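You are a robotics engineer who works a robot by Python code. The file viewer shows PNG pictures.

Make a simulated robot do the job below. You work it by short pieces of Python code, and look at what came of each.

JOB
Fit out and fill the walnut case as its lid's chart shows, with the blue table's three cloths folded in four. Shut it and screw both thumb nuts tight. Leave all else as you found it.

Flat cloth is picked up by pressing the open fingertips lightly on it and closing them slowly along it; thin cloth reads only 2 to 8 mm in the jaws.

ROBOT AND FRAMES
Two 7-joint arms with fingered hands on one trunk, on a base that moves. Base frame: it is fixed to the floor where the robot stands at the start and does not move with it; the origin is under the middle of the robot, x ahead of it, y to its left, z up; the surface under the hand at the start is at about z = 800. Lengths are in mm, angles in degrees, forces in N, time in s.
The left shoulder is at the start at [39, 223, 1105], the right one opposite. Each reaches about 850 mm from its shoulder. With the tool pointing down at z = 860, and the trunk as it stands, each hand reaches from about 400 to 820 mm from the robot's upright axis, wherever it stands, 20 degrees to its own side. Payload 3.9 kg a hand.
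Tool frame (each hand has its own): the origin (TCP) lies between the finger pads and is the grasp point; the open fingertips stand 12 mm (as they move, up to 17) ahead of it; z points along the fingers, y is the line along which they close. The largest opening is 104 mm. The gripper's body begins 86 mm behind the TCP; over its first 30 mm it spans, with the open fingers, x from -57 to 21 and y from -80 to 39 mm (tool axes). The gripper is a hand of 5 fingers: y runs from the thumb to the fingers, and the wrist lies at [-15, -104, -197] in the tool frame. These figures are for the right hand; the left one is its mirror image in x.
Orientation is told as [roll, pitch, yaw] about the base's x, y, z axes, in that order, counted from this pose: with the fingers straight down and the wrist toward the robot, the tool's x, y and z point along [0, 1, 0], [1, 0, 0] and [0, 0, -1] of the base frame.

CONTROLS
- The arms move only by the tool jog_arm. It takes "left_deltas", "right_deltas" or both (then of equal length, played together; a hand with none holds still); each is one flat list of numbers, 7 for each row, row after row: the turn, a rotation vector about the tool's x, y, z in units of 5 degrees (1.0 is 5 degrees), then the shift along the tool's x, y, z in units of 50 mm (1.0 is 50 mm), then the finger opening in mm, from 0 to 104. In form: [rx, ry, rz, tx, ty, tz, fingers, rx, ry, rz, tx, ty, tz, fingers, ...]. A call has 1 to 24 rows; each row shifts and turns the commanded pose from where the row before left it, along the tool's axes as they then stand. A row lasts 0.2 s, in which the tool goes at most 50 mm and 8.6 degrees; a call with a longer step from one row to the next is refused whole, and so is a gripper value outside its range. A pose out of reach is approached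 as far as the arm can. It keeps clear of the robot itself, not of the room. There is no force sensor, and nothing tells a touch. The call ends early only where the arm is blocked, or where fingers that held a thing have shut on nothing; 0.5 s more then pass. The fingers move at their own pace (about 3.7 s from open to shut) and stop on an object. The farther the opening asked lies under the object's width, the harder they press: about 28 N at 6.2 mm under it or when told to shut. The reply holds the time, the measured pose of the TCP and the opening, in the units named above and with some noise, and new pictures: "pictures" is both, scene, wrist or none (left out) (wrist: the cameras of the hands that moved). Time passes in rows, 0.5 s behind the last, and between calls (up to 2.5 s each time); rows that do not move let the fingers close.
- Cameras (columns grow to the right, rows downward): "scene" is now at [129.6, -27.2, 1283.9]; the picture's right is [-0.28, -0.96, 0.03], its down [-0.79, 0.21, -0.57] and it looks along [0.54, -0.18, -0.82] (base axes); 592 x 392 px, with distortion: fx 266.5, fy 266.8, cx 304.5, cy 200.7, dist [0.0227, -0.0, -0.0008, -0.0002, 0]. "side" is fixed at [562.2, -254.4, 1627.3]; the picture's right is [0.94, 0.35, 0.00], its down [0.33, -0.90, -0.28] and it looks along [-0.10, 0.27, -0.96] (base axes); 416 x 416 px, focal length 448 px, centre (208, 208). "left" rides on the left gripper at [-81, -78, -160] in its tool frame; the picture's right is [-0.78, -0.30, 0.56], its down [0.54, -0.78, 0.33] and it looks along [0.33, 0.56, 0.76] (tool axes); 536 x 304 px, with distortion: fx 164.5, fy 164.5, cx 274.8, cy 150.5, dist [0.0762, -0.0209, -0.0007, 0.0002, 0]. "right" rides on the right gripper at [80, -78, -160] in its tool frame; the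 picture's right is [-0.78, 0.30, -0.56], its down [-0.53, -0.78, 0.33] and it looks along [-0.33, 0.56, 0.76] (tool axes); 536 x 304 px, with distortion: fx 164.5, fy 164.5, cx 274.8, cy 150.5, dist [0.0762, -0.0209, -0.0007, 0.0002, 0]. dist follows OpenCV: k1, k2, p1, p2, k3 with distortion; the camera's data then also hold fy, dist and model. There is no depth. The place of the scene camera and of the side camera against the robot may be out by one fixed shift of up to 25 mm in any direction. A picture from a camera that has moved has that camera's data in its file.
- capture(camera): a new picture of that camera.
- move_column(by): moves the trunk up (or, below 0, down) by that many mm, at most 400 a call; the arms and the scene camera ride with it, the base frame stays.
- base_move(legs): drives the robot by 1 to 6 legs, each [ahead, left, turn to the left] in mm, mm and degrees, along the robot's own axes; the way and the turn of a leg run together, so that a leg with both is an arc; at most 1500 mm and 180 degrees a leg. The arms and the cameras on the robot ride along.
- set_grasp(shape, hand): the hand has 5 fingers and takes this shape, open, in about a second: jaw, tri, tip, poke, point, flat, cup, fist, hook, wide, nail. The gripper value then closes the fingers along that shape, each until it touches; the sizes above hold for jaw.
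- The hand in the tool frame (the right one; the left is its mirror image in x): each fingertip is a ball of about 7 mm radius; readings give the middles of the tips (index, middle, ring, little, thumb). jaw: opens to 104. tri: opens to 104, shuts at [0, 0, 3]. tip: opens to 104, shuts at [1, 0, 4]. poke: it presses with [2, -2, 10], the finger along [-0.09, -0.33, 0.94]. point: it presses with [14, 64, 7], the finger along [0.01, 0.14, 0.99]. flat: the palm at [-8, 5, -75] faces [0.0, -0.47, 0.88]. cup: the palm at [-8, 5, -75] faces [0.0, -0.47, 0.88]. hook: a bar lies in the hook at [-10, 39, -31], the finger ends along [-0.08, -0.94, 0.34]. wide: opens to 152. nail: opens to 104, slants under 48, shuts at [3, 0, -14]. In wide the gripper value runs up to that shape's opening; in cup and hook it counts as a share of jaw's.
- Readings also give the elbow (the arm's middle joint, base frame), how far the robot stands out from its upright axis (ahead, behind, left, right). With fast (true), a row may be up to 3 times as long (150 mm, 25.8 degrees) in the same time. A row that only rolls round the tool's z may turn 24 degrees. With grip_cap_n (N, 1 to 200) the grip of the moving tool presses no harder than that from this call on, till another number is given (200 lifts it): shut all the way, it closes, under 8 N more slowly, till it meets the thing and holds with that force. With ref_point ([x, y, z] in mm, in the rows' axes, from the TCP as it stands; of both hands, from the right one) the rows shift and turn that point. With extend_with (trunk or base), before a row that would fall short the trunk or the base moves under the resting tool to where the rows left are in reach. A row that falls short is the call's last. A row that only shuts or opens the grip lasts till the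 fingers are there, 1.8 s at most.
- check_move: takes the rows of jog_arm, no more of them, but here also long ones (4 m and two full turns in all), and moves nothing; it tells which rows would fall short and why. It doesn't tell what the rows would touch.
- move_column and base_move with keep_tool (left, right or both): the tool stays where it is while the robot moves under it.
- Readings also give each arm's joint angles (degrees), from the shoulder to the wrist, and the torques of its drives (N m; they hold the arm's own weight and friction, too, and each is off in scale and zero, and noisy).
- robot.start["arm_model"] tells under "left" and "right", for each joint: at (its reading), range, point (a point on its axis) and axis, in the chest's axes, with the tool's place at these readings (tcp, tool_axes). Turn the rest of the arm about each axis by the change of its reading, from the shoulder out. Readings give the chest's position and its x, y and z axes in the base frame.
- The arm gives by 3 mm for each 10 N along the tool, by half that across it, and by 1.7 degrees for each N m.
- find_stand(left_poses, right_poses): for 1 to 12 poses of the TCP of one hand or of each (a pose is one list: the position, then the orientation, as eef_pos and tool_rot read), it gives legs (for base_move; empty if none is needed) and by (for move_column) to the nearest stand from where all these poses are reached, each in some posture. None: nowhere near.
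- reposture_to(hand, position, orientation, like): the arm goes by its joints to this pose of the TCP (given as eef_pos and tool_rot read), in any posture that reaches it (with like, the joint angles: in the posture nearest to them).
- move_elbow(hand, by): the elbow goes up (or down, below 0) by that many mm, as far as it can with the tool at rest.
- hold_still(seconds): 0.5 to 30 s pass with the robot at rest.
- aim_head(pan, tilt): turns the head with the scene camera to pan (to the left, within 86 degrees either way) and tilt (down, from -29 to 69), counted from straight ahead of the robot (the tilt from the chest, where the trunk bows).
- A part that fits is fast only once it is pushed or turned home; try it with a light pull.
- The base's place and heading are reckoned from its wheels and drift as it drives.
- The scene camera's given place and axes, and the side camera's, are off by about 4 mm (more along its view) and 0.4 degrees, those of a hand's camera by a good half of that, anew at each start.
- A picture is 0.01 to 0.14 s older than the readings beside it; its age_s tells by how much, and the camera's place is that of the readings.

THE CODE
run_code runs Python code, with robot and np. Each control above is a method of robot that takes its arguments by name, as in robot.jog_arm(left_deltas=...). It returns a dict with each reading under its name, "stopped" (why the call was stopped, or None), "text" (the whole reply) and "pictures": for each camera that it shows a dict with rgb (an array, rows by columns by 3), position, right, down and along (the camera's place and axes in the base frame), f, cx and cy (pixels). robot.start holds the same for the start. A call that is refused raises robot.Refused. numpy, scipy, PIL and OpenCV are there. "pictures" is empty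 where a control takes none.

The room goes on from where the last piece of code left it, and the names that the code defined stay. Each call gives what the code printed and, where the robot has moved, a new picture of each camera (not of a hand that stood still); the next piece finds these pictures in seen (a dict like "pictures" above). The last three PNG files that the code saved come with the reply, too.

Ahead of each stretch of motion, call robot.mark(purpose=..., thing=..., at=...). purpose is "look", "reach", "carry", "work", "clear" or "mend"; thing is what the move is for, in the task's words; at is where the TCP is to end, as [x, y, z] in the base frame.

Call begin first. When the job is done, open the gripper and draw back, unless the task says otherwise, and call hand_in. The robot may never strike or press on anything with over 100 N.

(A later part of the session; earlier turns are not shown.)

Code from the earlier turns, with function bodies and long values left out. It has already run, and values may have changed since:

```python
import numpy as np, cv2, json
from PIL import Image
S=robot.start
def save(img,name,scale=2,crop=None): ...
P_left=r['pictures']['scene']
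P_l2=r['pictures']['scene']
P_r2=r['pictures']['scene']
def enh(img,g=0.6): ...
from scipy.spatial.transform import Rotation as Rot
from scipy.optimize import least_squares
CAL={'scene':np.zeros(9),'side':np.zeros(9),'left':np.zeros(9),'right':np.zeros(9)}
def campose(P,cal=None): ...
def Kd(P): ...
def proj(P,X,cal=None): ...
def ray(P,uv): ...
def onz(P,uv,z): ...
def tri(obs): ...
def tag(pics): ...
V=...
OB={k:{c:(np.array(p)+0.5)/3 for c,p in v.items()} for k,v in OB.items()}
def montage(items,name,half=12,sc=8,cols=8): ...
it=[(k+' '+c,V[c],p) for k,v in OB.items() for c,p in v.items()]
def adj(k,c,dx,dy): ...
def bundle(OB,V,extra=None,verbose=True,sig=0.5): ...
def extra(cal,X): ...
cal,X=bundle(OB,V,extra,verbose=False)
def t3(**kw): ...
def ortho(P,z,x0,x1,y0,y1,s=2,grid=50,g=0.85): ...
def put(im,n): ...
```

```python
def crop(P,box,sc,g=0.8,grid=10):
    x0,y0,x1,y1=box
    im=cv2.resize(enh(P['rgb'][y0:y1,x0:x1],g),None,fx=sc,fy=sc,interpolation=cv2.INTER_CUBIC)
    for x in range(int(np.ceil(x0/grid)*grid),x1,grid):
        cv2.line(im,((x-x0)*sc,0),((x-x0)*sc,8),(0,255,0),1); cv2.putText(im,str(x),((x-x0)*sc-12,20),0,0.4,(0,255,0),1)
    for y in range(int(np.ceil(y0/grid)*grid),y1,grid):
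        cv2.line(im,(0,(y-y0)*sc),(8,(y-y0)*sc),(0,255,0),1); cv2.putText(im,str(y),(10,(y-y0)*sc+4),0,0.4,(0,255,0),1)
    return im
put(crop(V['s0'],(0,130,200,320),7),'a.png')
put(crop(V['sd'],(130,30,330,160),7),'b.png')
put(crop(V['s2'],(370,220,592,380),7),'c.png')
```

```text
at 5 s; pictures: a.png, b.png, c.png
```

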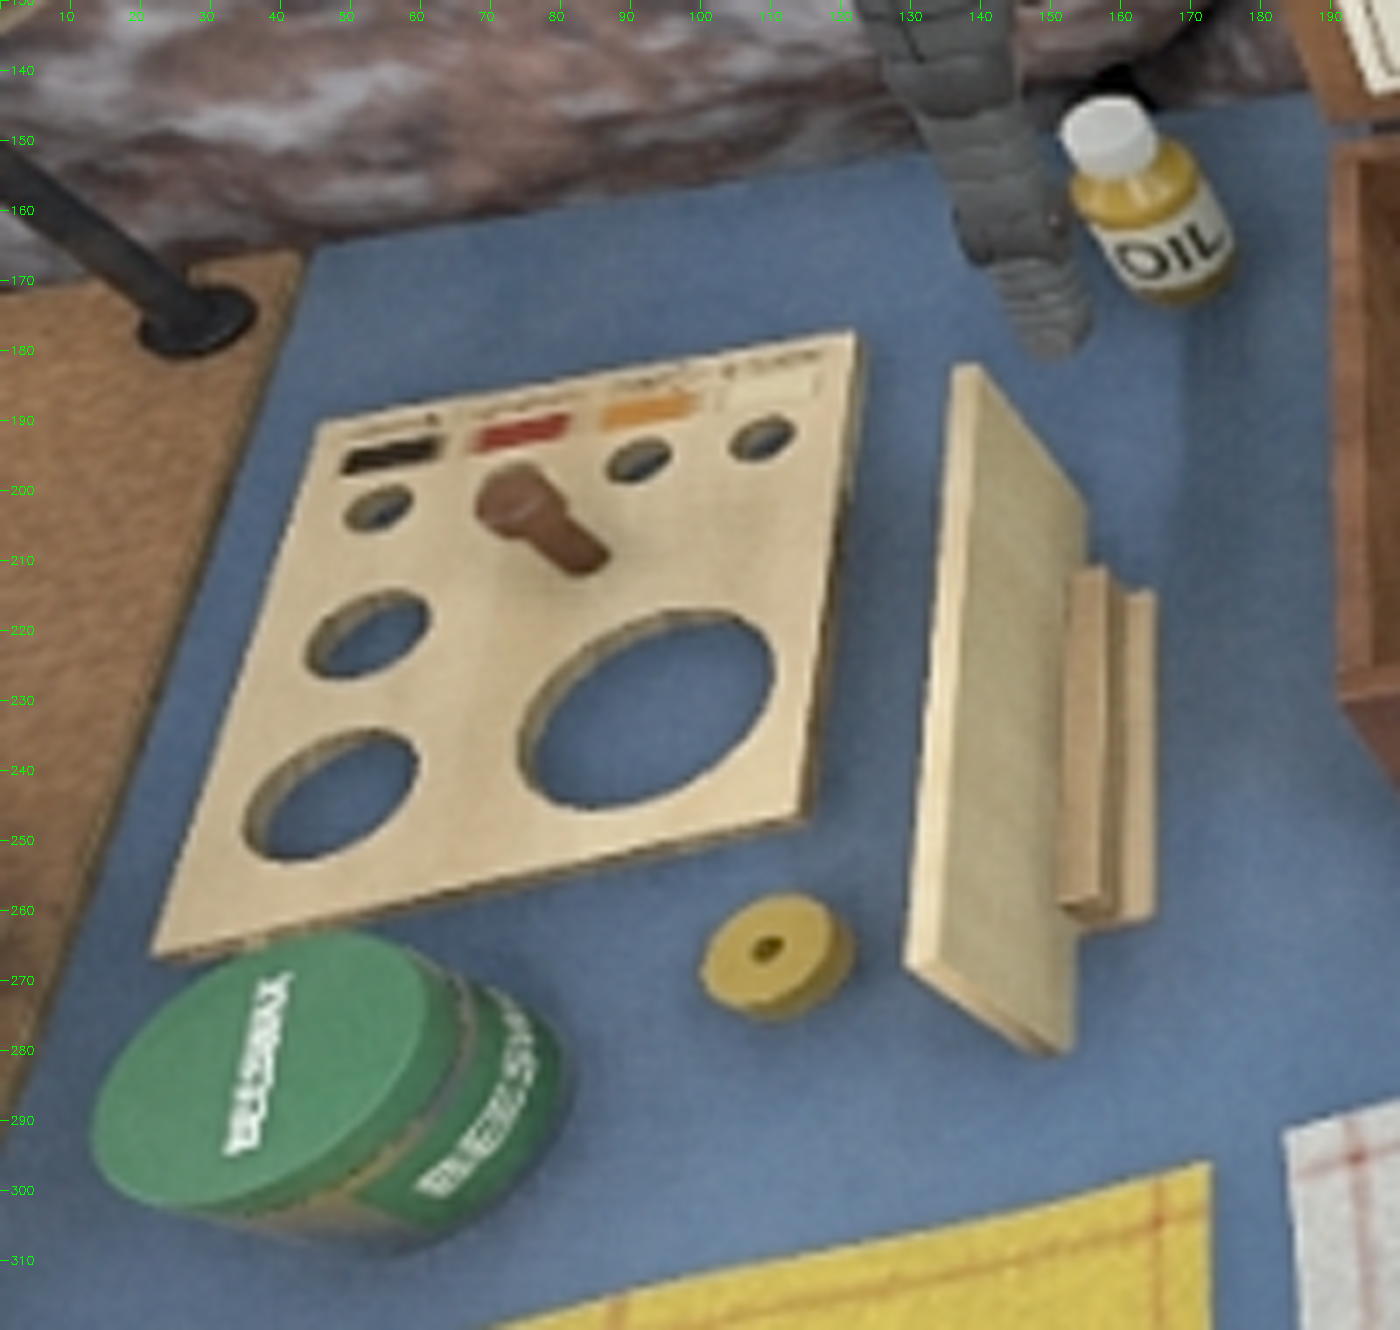

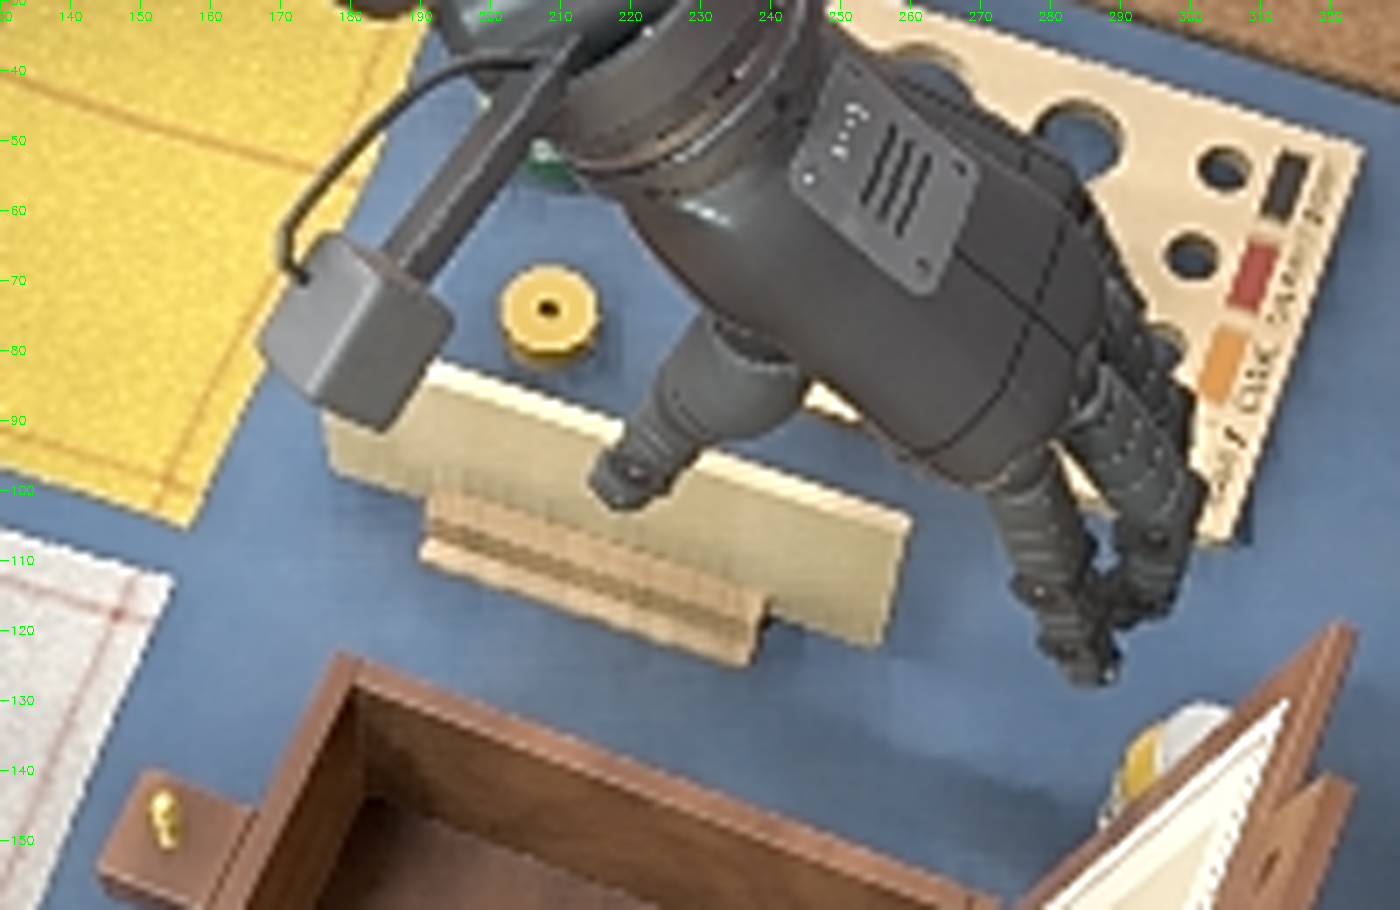

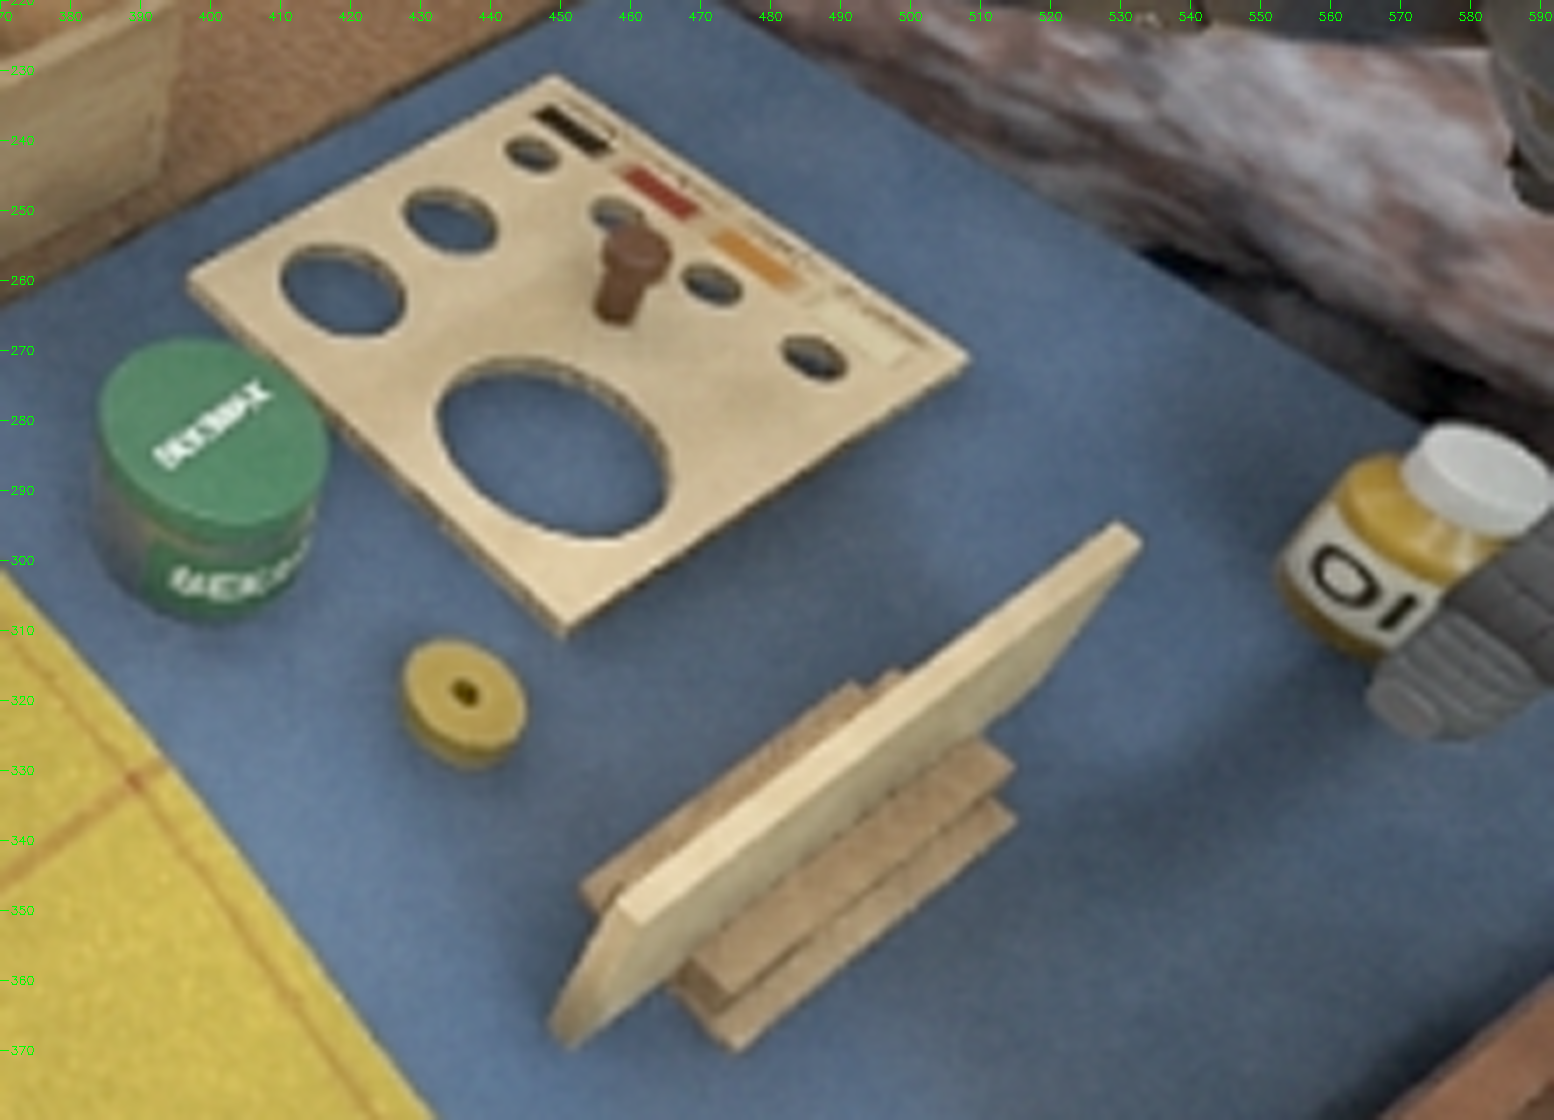

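```python
def U(box,sc): return lambda X,Y: np.array([box[0]+(X+.5)/sc,box[1]+(Y+.5)/sc])
a=U((0,130),7); b=U((130,30),7); c=U((370,220),7)
def T(*obs):
    Xp,e=tri(obs); return np.round(Xp,1),round(float(e),1)
s0,sd,s2,s1,s3,l0,r0=[V[k] for k in ('s0','sd','s2','s1','s3','l0','r0')]
print('div top back right',T((s0,a(979,364)),(sd,b(910,526)),(s2,c(1143,541))))
print('div top back left',T((s0,a(953,366)),(s2,c(1119,521))))
print('div top front right',T((s0,a(935,962)),(s2,c(638,921))))
print('div top front left',T((s0,a(904,966)),(s2,c(619,899))))
print('div bot front right',T((s0,a(1073,1051)),(sd,b(331,470)),(s2,c(572,1050))))
print('div bot back right',T((s0,a(1087,505)),(sd,b(880,646))))
print('rack top front',T((s0,a(1104,899)),(s2,c(725,992))))
print('rack base front',T((s0,a(1155,912)),(s2,c(737,1046)),(sd,b(419,556))))
print('knob top',T((s0,a(516,493)),(s2,c(641,243))))
print('knob base',onz(s0,a(583,558),807),onz(s2,c(614,310),807))
print('wax top',T((s0,a(258,1070)),(s2,c(213,432))))
print('plate BR',T((s0,a(855,331)),(s2,c(968,354)),(sd,b(1224,543))))
print('plate BL',T((s0,a(318,424)),(s2,c(553,73)),(sd,b(1363,149))))
print('plate FL',T((s0,a(151,950)),(s2,c(188,274))))
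print('plate FR',T((s0,a(802,814)),(s2,c(566,628))))
print('hole black',T((s0,a(379,508)),(s2,c(532,154)),(sd,b(1224,168))))
put(crop(V['l0'],(300,20,536,304),5,0.6),'a.png')
put(crop(V['r0'],(0,0,300,250),5,0.6),'b.png')
put(crop(V['sd'],(90,110,290,400),5,0.55),'c.png')
```

```text
div top back right (array([503.9, 156.2, 871.2]), 0.8)
div top back left (array([501.8, 160.7, 873.7]), 0.1)
div top front right (array([336. , 155.8, 871. ]), 0.1)
div top front left (array([334.5, 159.9, 874.7]), 0.1)
div bot front right (array([337.4, 154.6, 807. ]), 0.2)
div bot back right (array([503.5, 156.1, 805.7]), 0.1)
rack top front (array([372. , 145.6, 814.3]), 0.1)
rack base front (array([370.5, 138.2, 804. ]), 0.4)
knob top (array([521.2, 285.8, 834.9]), 0.0)
knob base [518.4 286.  807. ] [518.3 284.5 807. ]
wax top (array([355.2, 290.7, 858. ]), 0.0)
plate BR (array([585.9, 222.1, 807.5]), 0.7)
plate BL (array([586.5, 362. , 807.3]), 0.7)
plate FL (array([421.4, 361.3, 808.2]), 0.2)
plate FR (array([421.5, 222.8, 805. ]), 0.0)
hole black (array([549.6, 339.9, 807.9]), 0.3)
at 5 s; pictures: a.png, b.png, c.png
```

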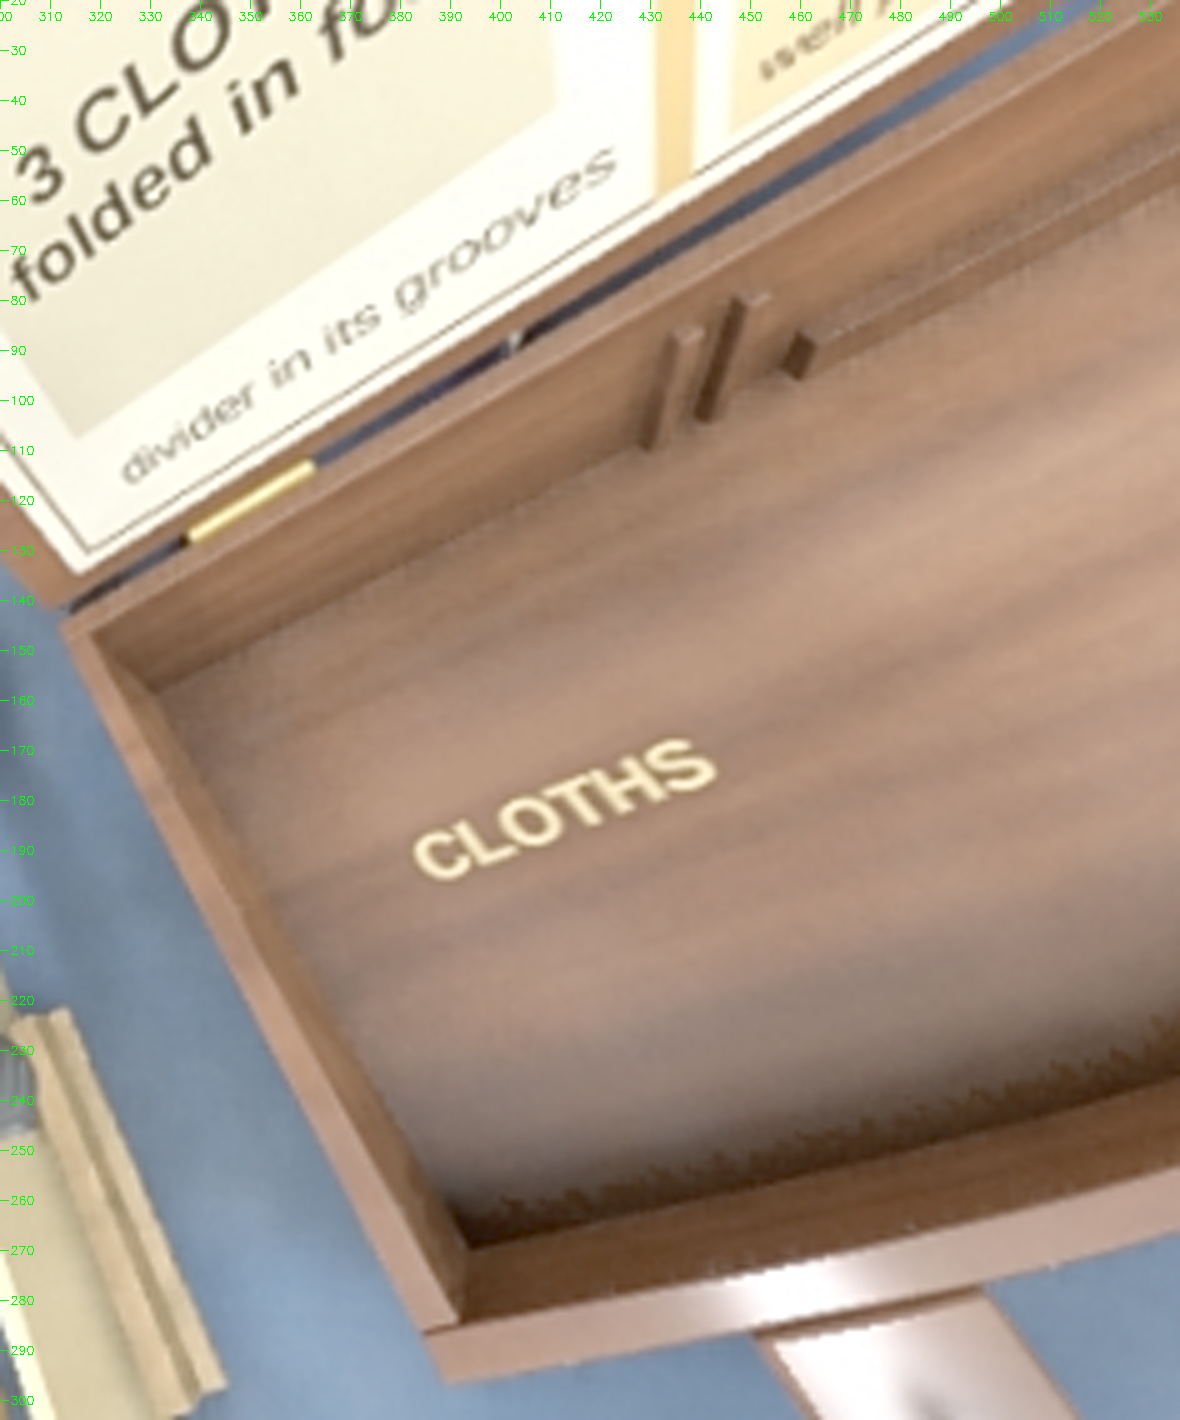

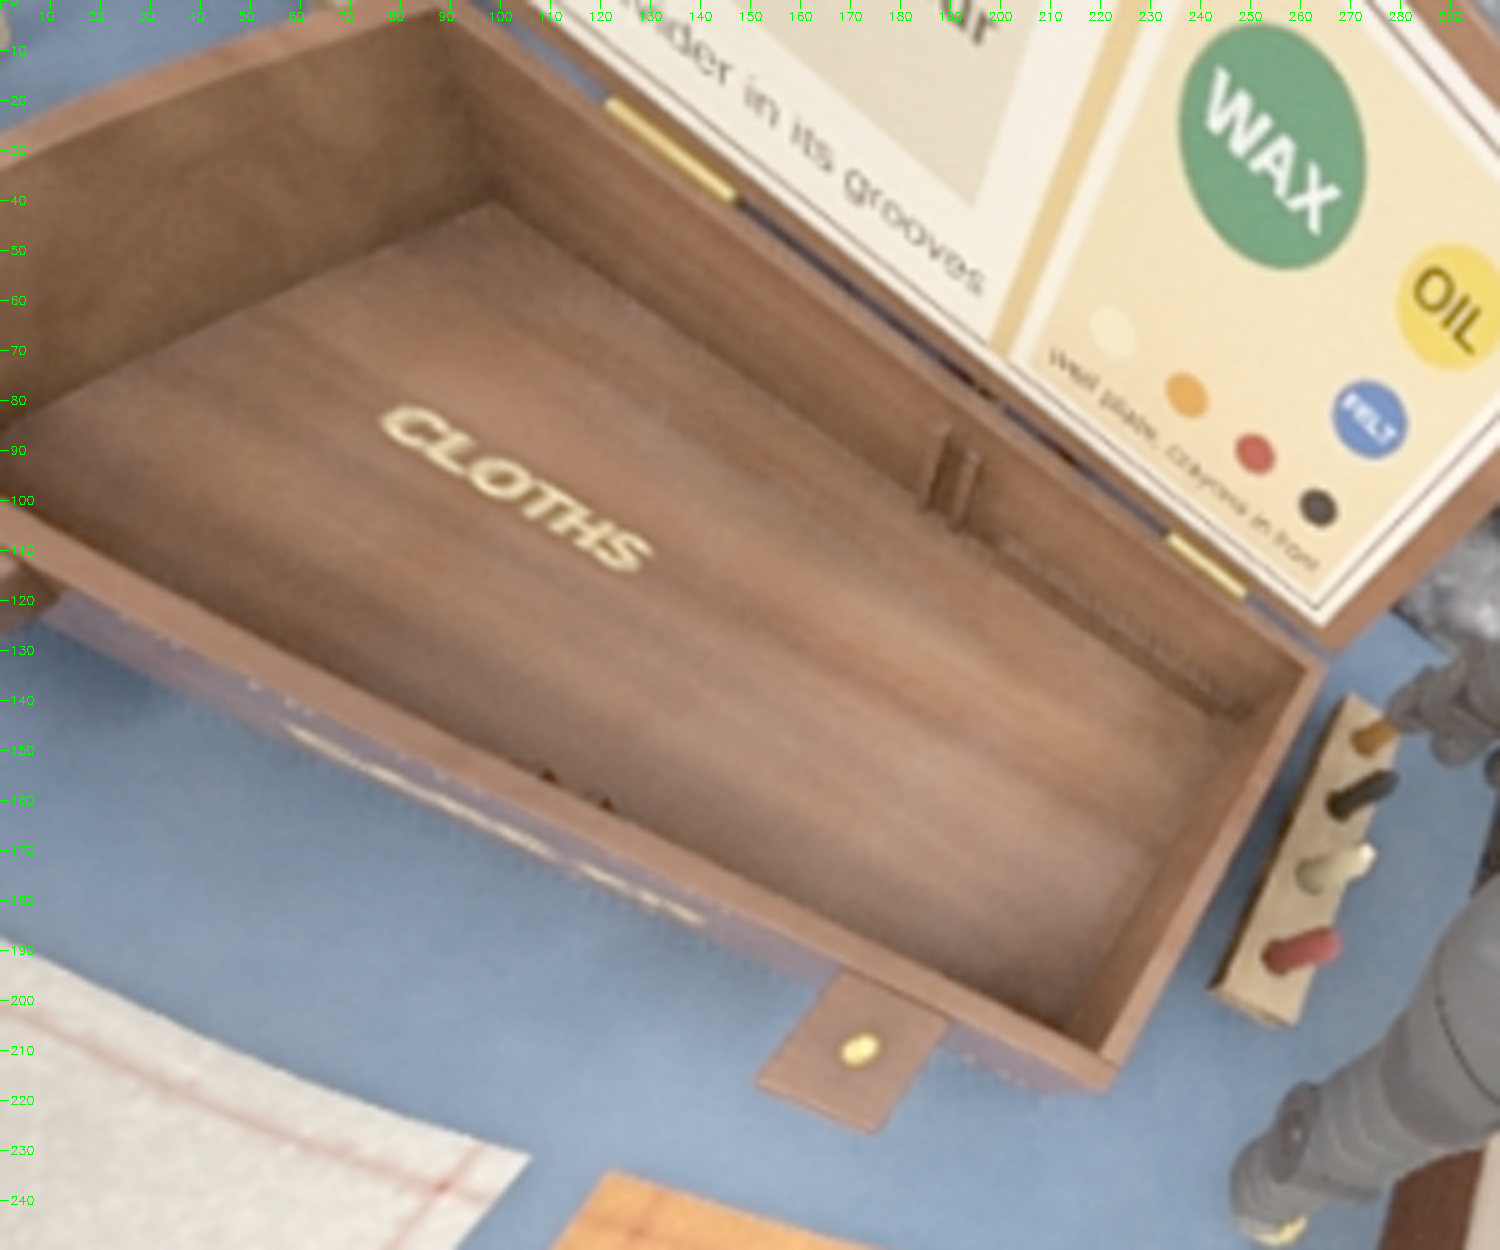

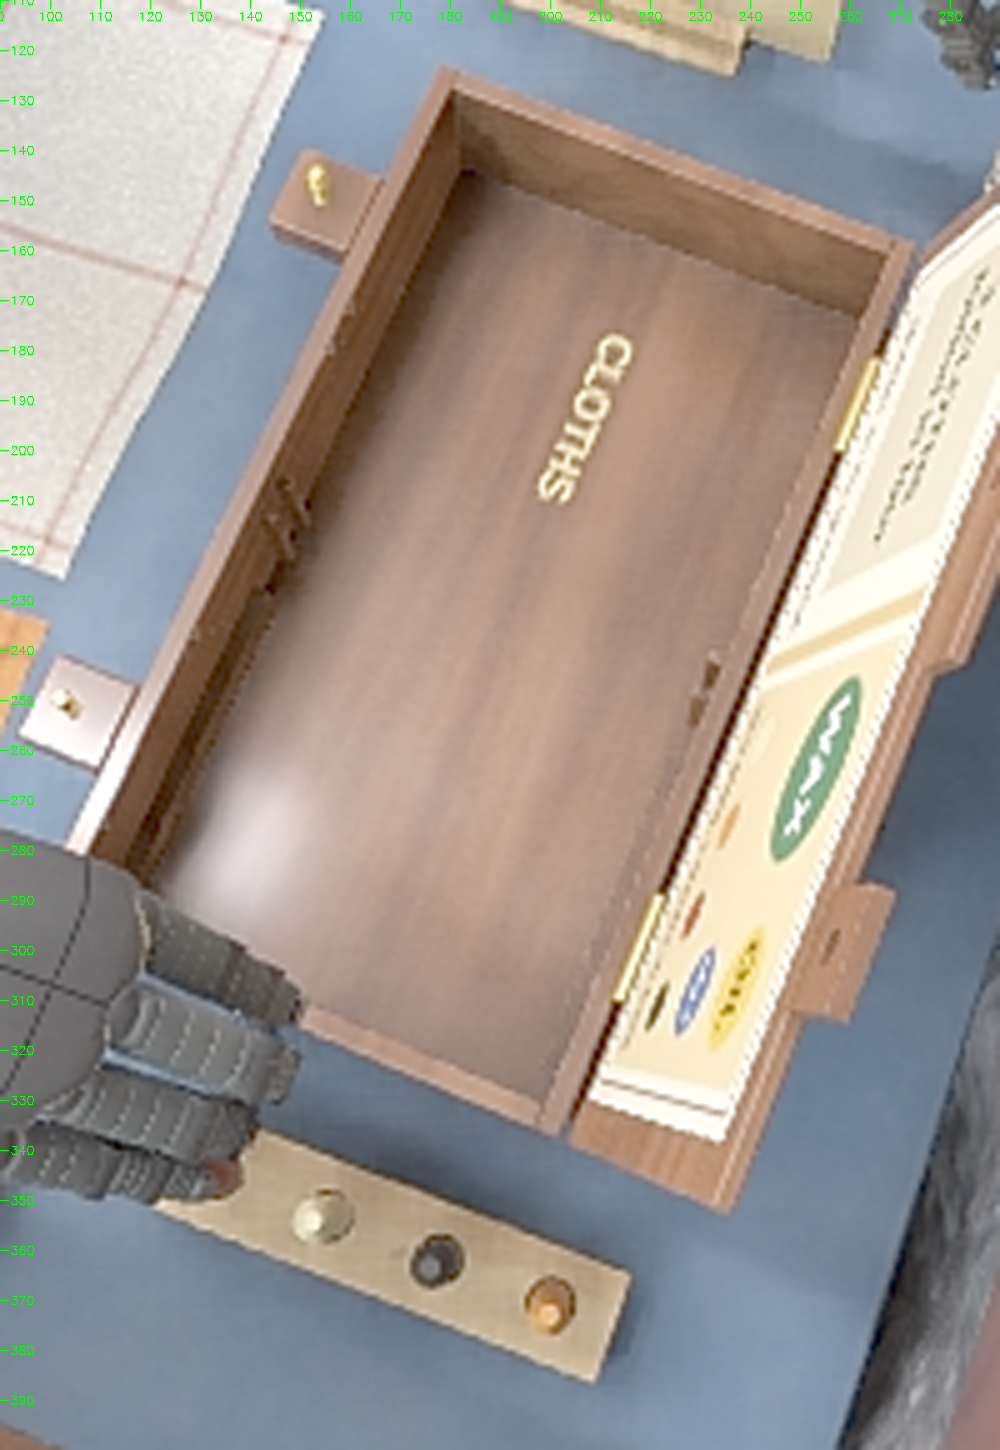

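```python
Cc=np.mean([X[k] for k in ('cFL','cFR','cBL','cBR')],0)
vy=(X['cFL']+X['cBL']-X['cFR']-X['cBR'])/2; vx=(X['cBL']+X['cBR']-X['cFL']-X['cFR'])/2
print(Cc,np.linalg.norm(vx),np.linalg.norm(vy),np.degrees(np.arctan2(vx[1],vx[0])),np.degrees(np.arctan2(-vy[0],vy[1])))
CASE={'c':np.array([Cc[0],Cc[1],0]),'yaw':-2.15}
def Rz(a): return Rot.from_euler('z',a,degrees=True).as_matrix()
def cw(u,v,z): return CASE['c']+Rz(CASE['yaw'])@np.array([u,v,z],float)
def wc(p): return Rz(CASE['yaw']).T@(np.array(p)-CASE['c'])
def rect(P,o,ea,eb,a0,a1,b0,b1,s=4,grid=10,g=0.6,lab=2):
    # picture: columns run a1->a0 (so that +a is left), rows b1->b0
    A=np.arange(a1,a0,-1/s)-0.5/s; B=np.arange(b1,b0,-1/s)-0.5/s
    BB,AA=np.meshgrid(B,A,indexing='ij')
    pts=np.array(o)+AA.ravel()[:,None]*np.array(ea)+BB.ravel()[:,None]*np.array(eb)
    uv=proj(P,pts).reshape(AA.shape+(2,)).astype(np.float32)-0.5
    im=cv2.remap(enh(P['rgb'],g),uv[...,0],uv[...,1],cv2.INTER_CUBIC)
    ov=im.copy()
    ga=range(int(np.ceil(a0/grid)*grid),int(a1)+1,grid); gb=range(int(np.ceil(b0/grid)*grid),int(b1)+1,grid)
    for x in gb: r_=int(round((b1-x)*s)); cv2.line(ov,(0,r_),(im.shape[1],r_),(0,255,255),1)
    for y in ga: c_=int(round((a1-y)*s)); cv2.line(ov,(c_,0),(c_,im.shape[0]),(0,255,255),1)
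    im=cv2.addWeighted(im,0.78,ov,0.22,0)
    for x in gb:
        if x%(grid*lab)==0: cv2.putText(im,str(x),(2,int((b1-x)*s)+4),0,0.4,(255,0,255),1)
    for y in ga:
        if y%(grid*lab)==0: cv2.putText(im,str(y),(int((a1-y)*s)-10,12),0,0.4,(255,0,255),1)
    return im
ex=Rz(CASE['yaw'])[:,0]; ey=Rz(CASE['yaw'])[:,1]; ez=np.array([0,0,1.])
put(np.vstack([rect(P,cw(80,0,0),ey,ez,-175,175,795,885) for P in (l0,r0,s0,s1)]),'a.png')
put(rect(sd,cw(0,0,874.5),ey,ex,-185,185,-135,110),'b.png')
put(rect(s0,cw(0,0,874.5),ey,ex,-185,185,-135,110),'c.png')
```

```text
[461.9 -97.1 874.7] 182.87751280796613 328.9430542330595 -2.1193530847857383 -2.1330641994165958
at 5 s; pictures: a.png, b.png, c.png
```

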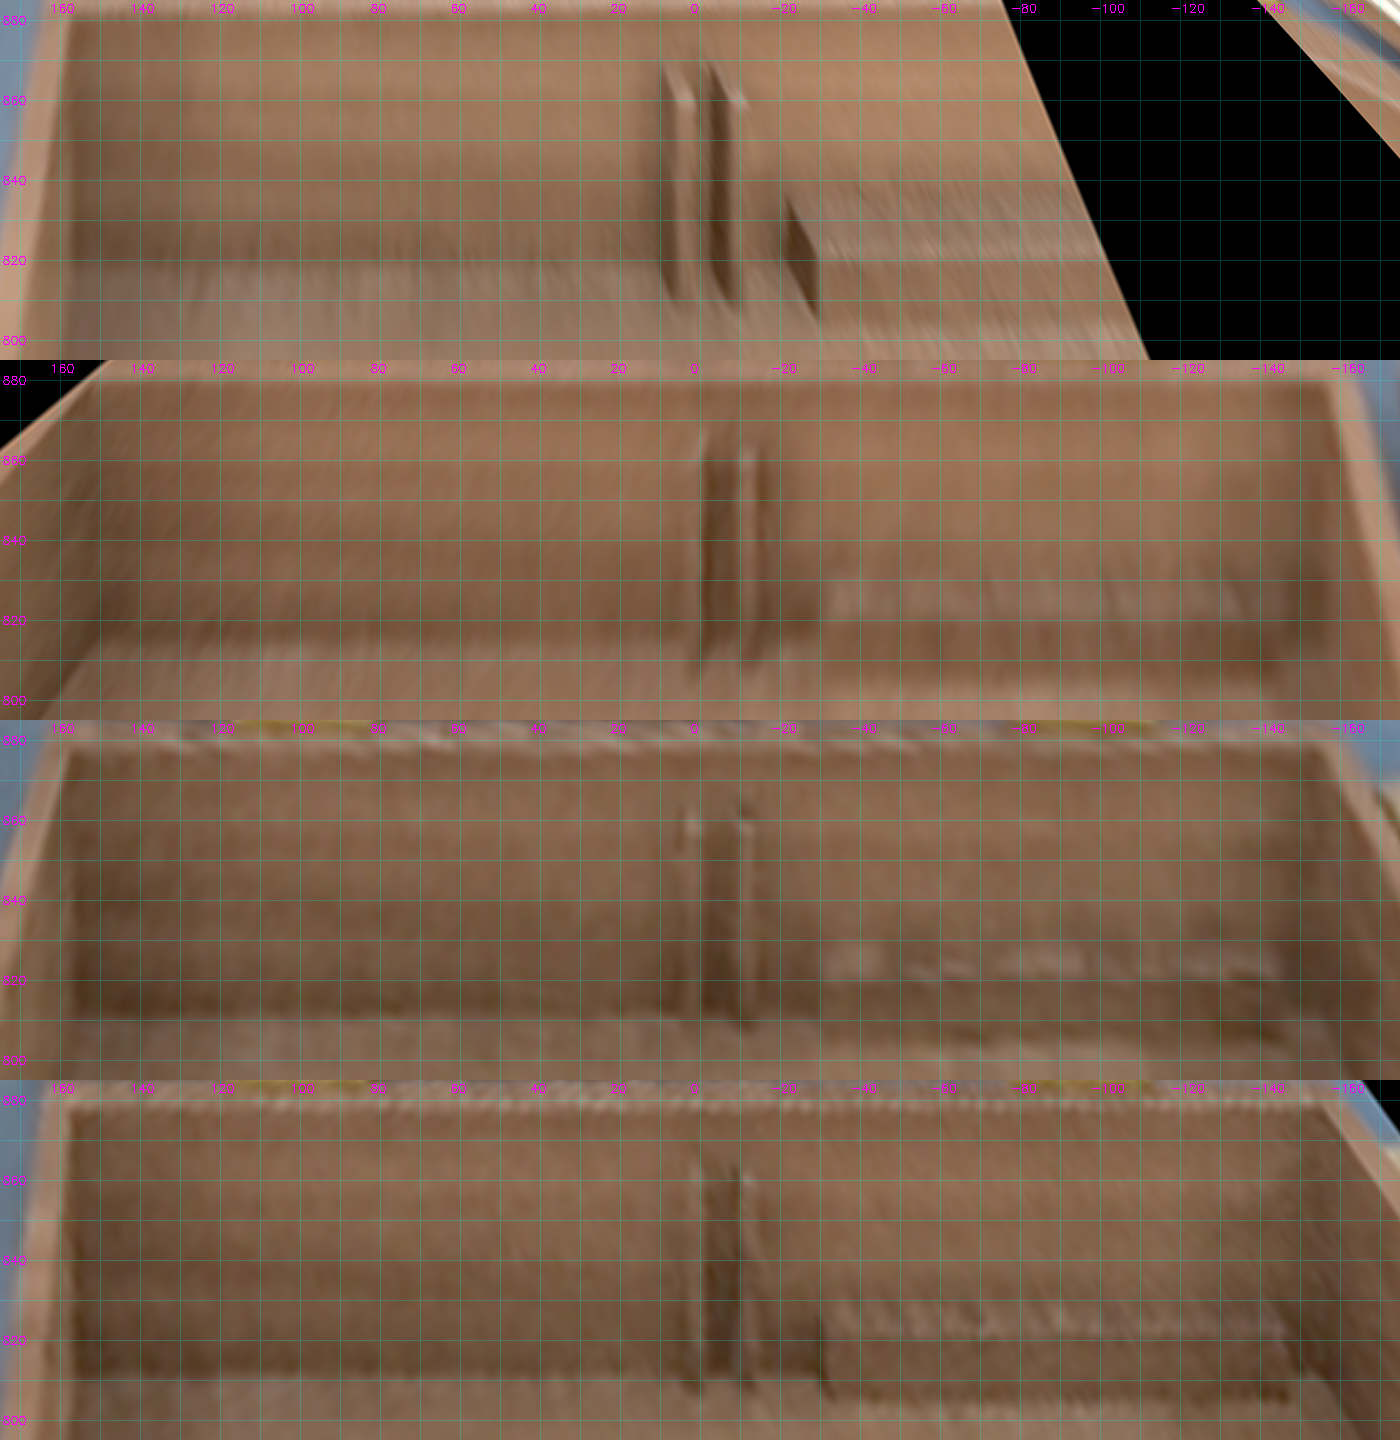

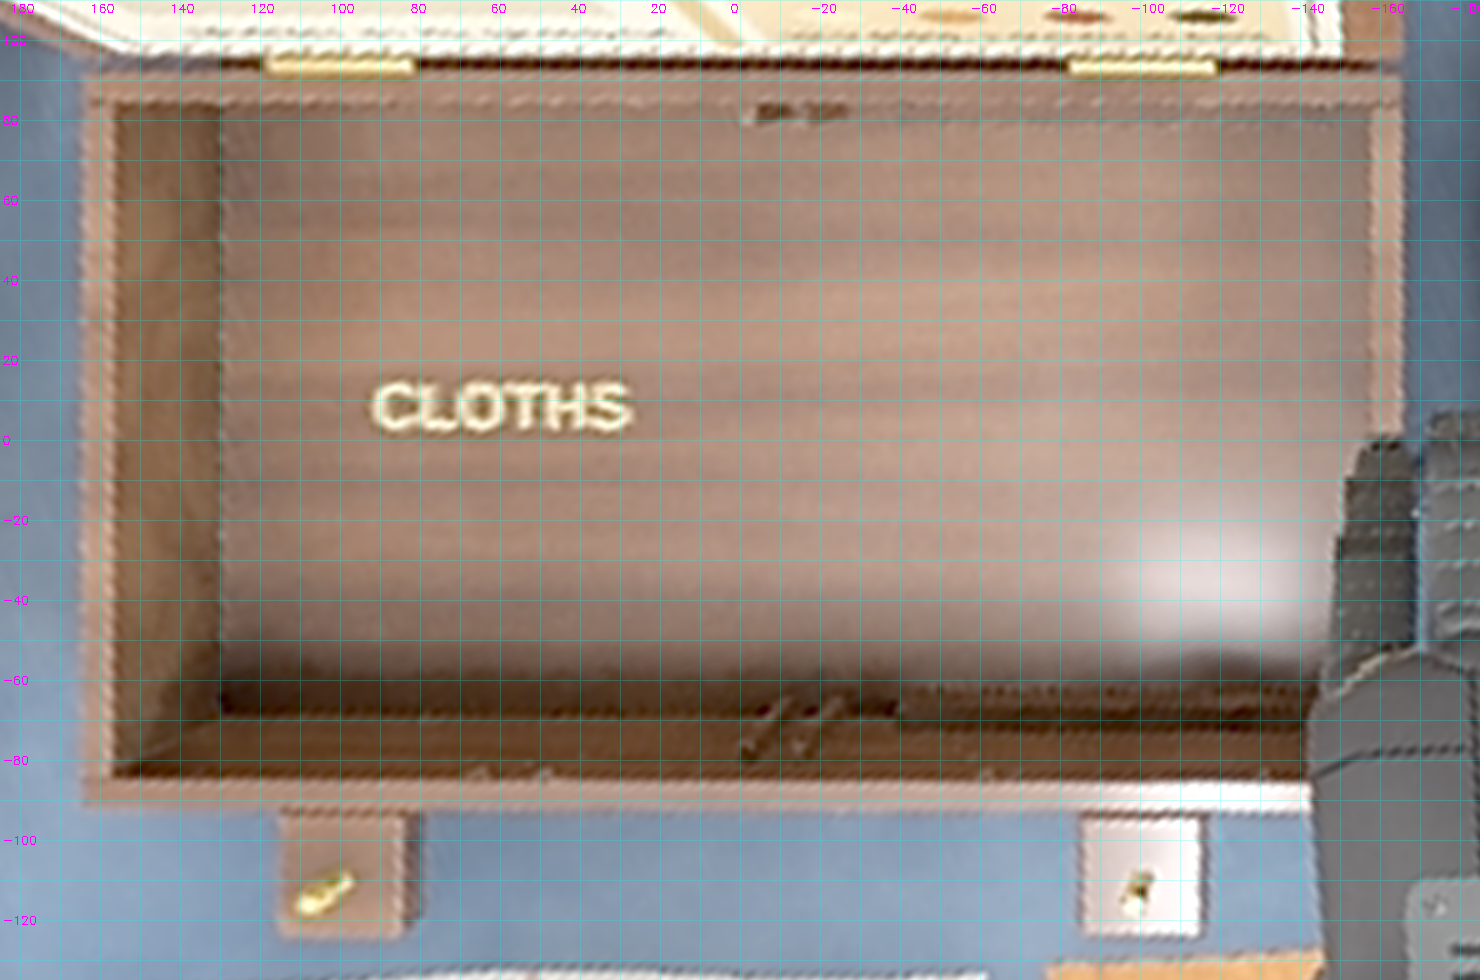

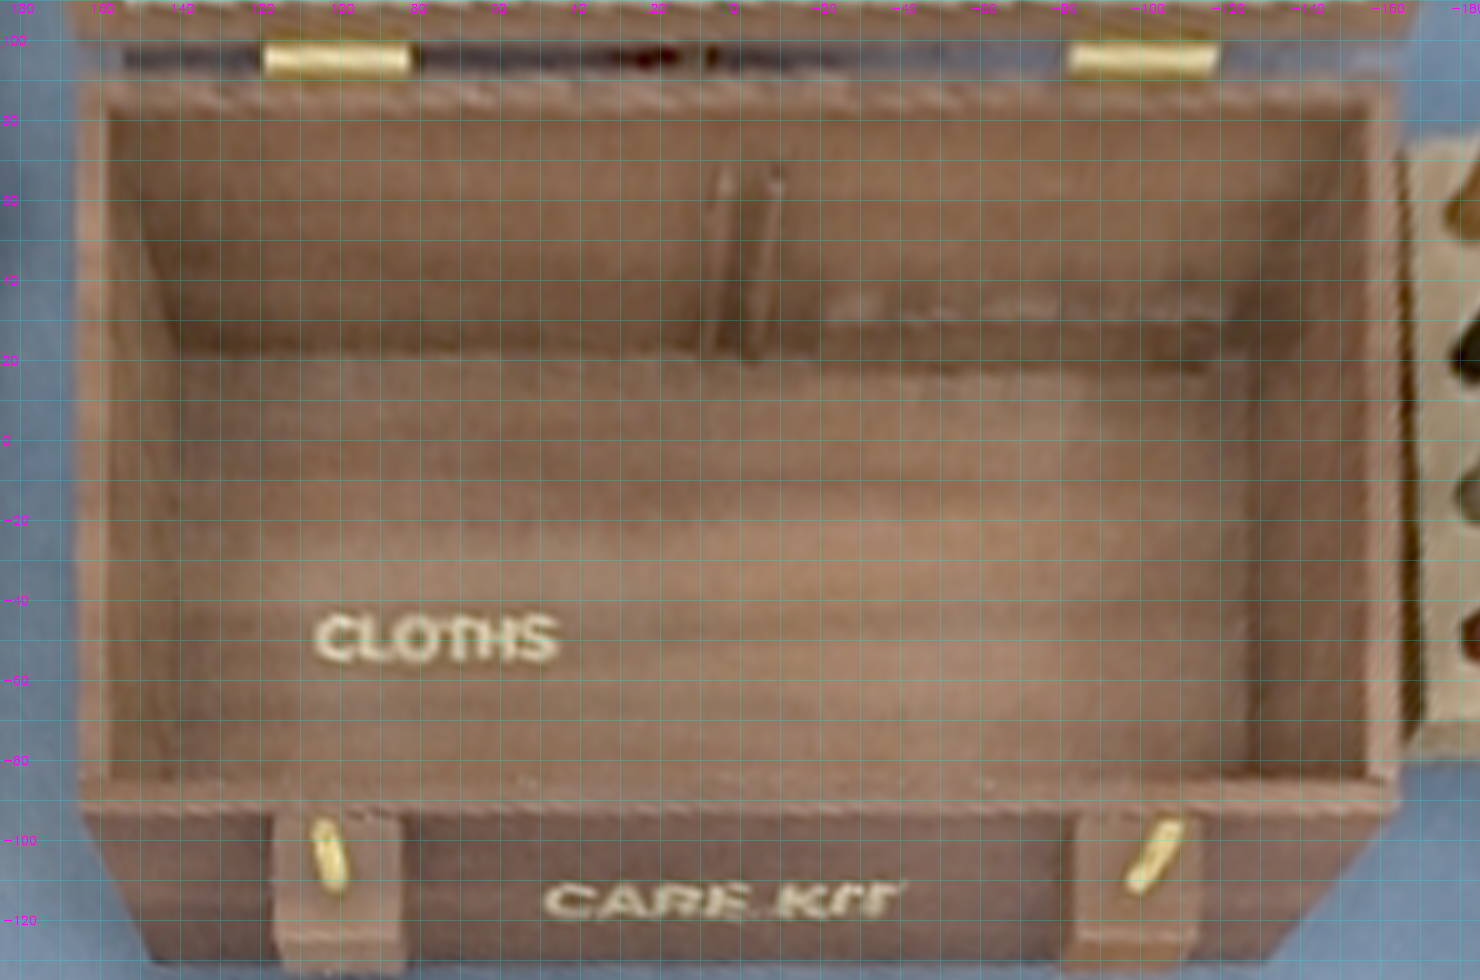

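```python
AM=S['arm_model']
R0=np.array([[0,1,0],[1,0,0],[0,0,-1.]])  # columns: tool x,y,z in base
def Rrpy(rpy): return Rot.from_euler('xyz',rpy,degrees=True).as_matrix()@R0
def rpyR(R): return Rot.from_matrix(R@R0.T).as_euler('xyz',degrees=True)
def rod(a,t):
    K=np.array([[0,-a[2],a[1]],[a[2],0,-a[0]],[-a[1],a[0],0]]); return np.eye(3)+np.sin(t)*K+(1-np.cos(t))*K@K
ARM={}
for h in AM:
    m=AM[h]; ax=np.array(m['axis']); ax/=np.linalg.norm(ax,axis=1)[:,None]
    Rt=np.array(m['tool_axes']).T; u,_,vt=np.linalg.svd(Rt)
    ARM[h]=dict(at=np.array(m['at']),pt=np.array(m['point']),ax=ax,tcp=np.array(m['tcp']),Rt=u@vt,rng=np.array(m['range']))
def fkc(h,q):
    A=ARM[h]; R=np.eye(3); t=np.zeros(3); P=[];W=[]
    for i in range(7):
        P.append(R@A['pt'][i]+t); W.append(R@A['ax'][i])
        Ri=rod(A['ax'][i],np.radians(q[i]-A['at'][i])); ti=A['pt'][i]-Ri@A['pt'][i]
        t=R@ti+t; R=R@Ri
    return R@A['tcp']+t,R@A['Rt'],np.array(P),np.array(W)
ST=dict(S)
def chest(st=None):
    st=st or ST; return np.array(st['chest position']),np.array(st['chest axes']).T
def mkchest(x=0,y=0,hd=0,dz=0,pitch=5.85):
    return np.array([x,y,1108.5+dz]),Rz(hd)@Rot.from_euler('y',pitch,degrees=True).as_matrix()
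def fk(h,q,ch=None):
    c,Rc=ch or chest(); p,R,P,W=fkc(h,q); return c+Rc@p,Rc@R,c+P@Rc.T
def ik(h,p,R,q0,ch=None,it=80,center=0.3,marg=3):
    c,Rc=ch or chest(); p=Rc.T@(np.array(p)-c); R=Rc.T@R; q=np.array(q0,float); rng=ARM[h]['rng']
    for k in range(it):
        pp,RR,P,W=fkc(h,q)
        e=np.concatenate([(p-pp)/200,Rot.from_matrix(R@RR.T).as_rotvec()])
        J=np.vstack([np.cross(W,pp-P).T/200,W.T])
        lo=q-rng[:,0]; hi=rng[:,1]-q
        g=(np.maximum(0,35-lo)**2-np.maximum(0,35-hi)**2)/35**2
        w=np.ones(7)
        for _ in range(2):
            Jw=J*w; Ji=Jw.T@np.linalg.inv(Jw@Jw.T+1e-4*np.eye(6)); dq=w*(Ji@e)
            if k<it-8: dq=dq+w*((np.eye(7)-Ji@Jw)@g)*center
            blk=((lo<=marg+.01)&(dq<0))|((hi<=marg+.01)&(dq>0))
            if not blk.any(): break
            w[blk]=0
        n=np.abs(dq).max()
        if n>0.3: dq*=0.3/n
        q=np.clip(q+np.degrees(dq),rng[:,0]+marg,rng[:,1]-marg)
        if n<2e-4: break
    pp,RR,P,W=fkc(h,q)
    err=np.linalg.norm(p-pp)+np.degrees(np.linalg.norm(Rot.from_matrix(R@RR.T).as_rotvec()))*3
    return q,err,np.minimum(q-rng[:,0],rng[:,1]-q).min()
for h in ('left','right'): print(fk(h,S[h+'_joint angles'])[0],fk(h,S[h+'_joint angles'])[2][3])
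def sweep(h,p,yaws,ch=None,q0=None,tilt=(0,0)):
    q=np.array(q0 if q0 is not None else [40,50,-30,100,60,-70,60.])
    for y in yaws:
        q,e,m=ik(h,p,Rz(y)@Rrpy([tilt[0],tilt[1],0]),q,ch)
        print(' ',y,'OK ' if e<1 else 'no ',round(e),'margin',round(m),np.round(q).astype(int),'elbow',np.round(fk(h,q,ch)[2][3]))
print('left at knob'); sweep('left',[519,286,828],range(0,100,15)); sweep('left',[519,286,828],range(0,-181,-30))
print('left at plate place'); sweep('left',cw(-15,-85,845),range(0,-181,-15))
```

```text
[500.7 106.9 946.9] [ 311.9  394.2 1041.8]
[ 405.9 -261.7  985.9] [ 111.8 -494.1 1275.4]
left at knob
  0 OK  0 margin 33 [ 47  55 -41 111  43 -75  42] elbow [180. 483. 964.]
  15 OK  0 margin 31 [ 50  53 -46 112  35 -84  59] elbow [196. 475. 964.]
  30 OK  0 margin 26 [ 67  54 -68 111  37 -89  82] elbow [ 225.  477. 1011.]
  45 OK  0 margin 26 [  92   51 -100  108   48  -89  107] elbow [ 262.  464. 1088.]
  60 OK  0 margin 27 [ 106   43 -118  103   60  -88  125] elbow [ 290.  432. 1139.]
  75 OK  0 margin 24 [ 107   37 -121   97   70  -91  137] elbow [ 307.  407. 1149.]
  90 OK  0 margin 21 [ 108   33 -123   90   80  -94  146] elbow [ 320.  385. 1154.]
  0 OK  0 margin 33 [ 47  55 -41 111  43 -75  42] elbow [180. 483. 964.]
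  -30 OK  0 margin 41 [ 49  59 -43 103  68 -62   3] elbow [174. 497. 983.]
  -60 OK  0 margin 45 [ 54  55 -44  89  90 -70 -39] elbow [197. 484. 984.]
  -90 OK  0 margin 31 [ 66  49 -55  74 104 -84 -73] elbow [ 240.  461. 1003.]
  -120 OK  0 margin 25 [  91   42  -98   58  129  -90 -108] elbow [ 293.  430. 1083.]
  -150 OK  0 margin 15 [  99   30 -120   48  136 -100 -139] elbow [ 331.  373. 1112.]
  -180 OK  0 margin 9 [ 100   25 -121   48  125 -106 -162] elbow [ 344.  345. 1115.]
left at plate place
  0 OK  0 margin 11 [ 91 -12 -96  84  49 -89  99] elbow [ 354.  135. 1074.]
  -15 OK  0 margin 16 [ 86  -7 -92  88  44 -83  83] elbow [ 357.  163. 1052.]
  -30 OK  0 margin 20 [ 86  -3 -91  91  46 -74  68] elbow [ 360.  187. 1047.]
  -45 OK  0 margin 23 [ 86   0 -91  90  52 -64  52] elbow [ 362.  205. 1050.]
  -60 OK  0 margin 25 [ 87   2 -91  88  62 -56  32] elbow [ 363.  216. 1053.]
  -75 OK  0 margin 26 [ 87   3 -90  83  77 -52   7] elbow [ 363.  218. 1053.]
  -90 OK  0 margin 24 [ 86   1 -88  76  91 -54 -19] elbow [ 362.  210. 1050.]
  -105 OK  0 margin 21 [ 86  -2 -88  68 104 -60 -42] elbow [ 361.  192. 1051.]
  -120 OK  0 margin 16 [ 87  -7 -88  57 114 -68 -63] elbow [ 358.  164. 1058.]
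  -135 OK  0 margin 9 [ 88 -14 -90  44 120 -80 -82] elbow [ 350.  125. 1064.]
  -150 no  34 margin 3 [ 87 -20 -84  29 114 -92 -97] elbow [ 337.   92. 1060.]
  -165 no  87 margin 3 [  87  -20  -86   25  114  -97 -107] elbow [ 337.   92. 1061.]
  -180 no  91 margin 3 [  87  -20  -89   29  114 -101 -118] elbow [ 337.   92. 1061.]
at 5 s; pictures: none, as the robot has not moved
```

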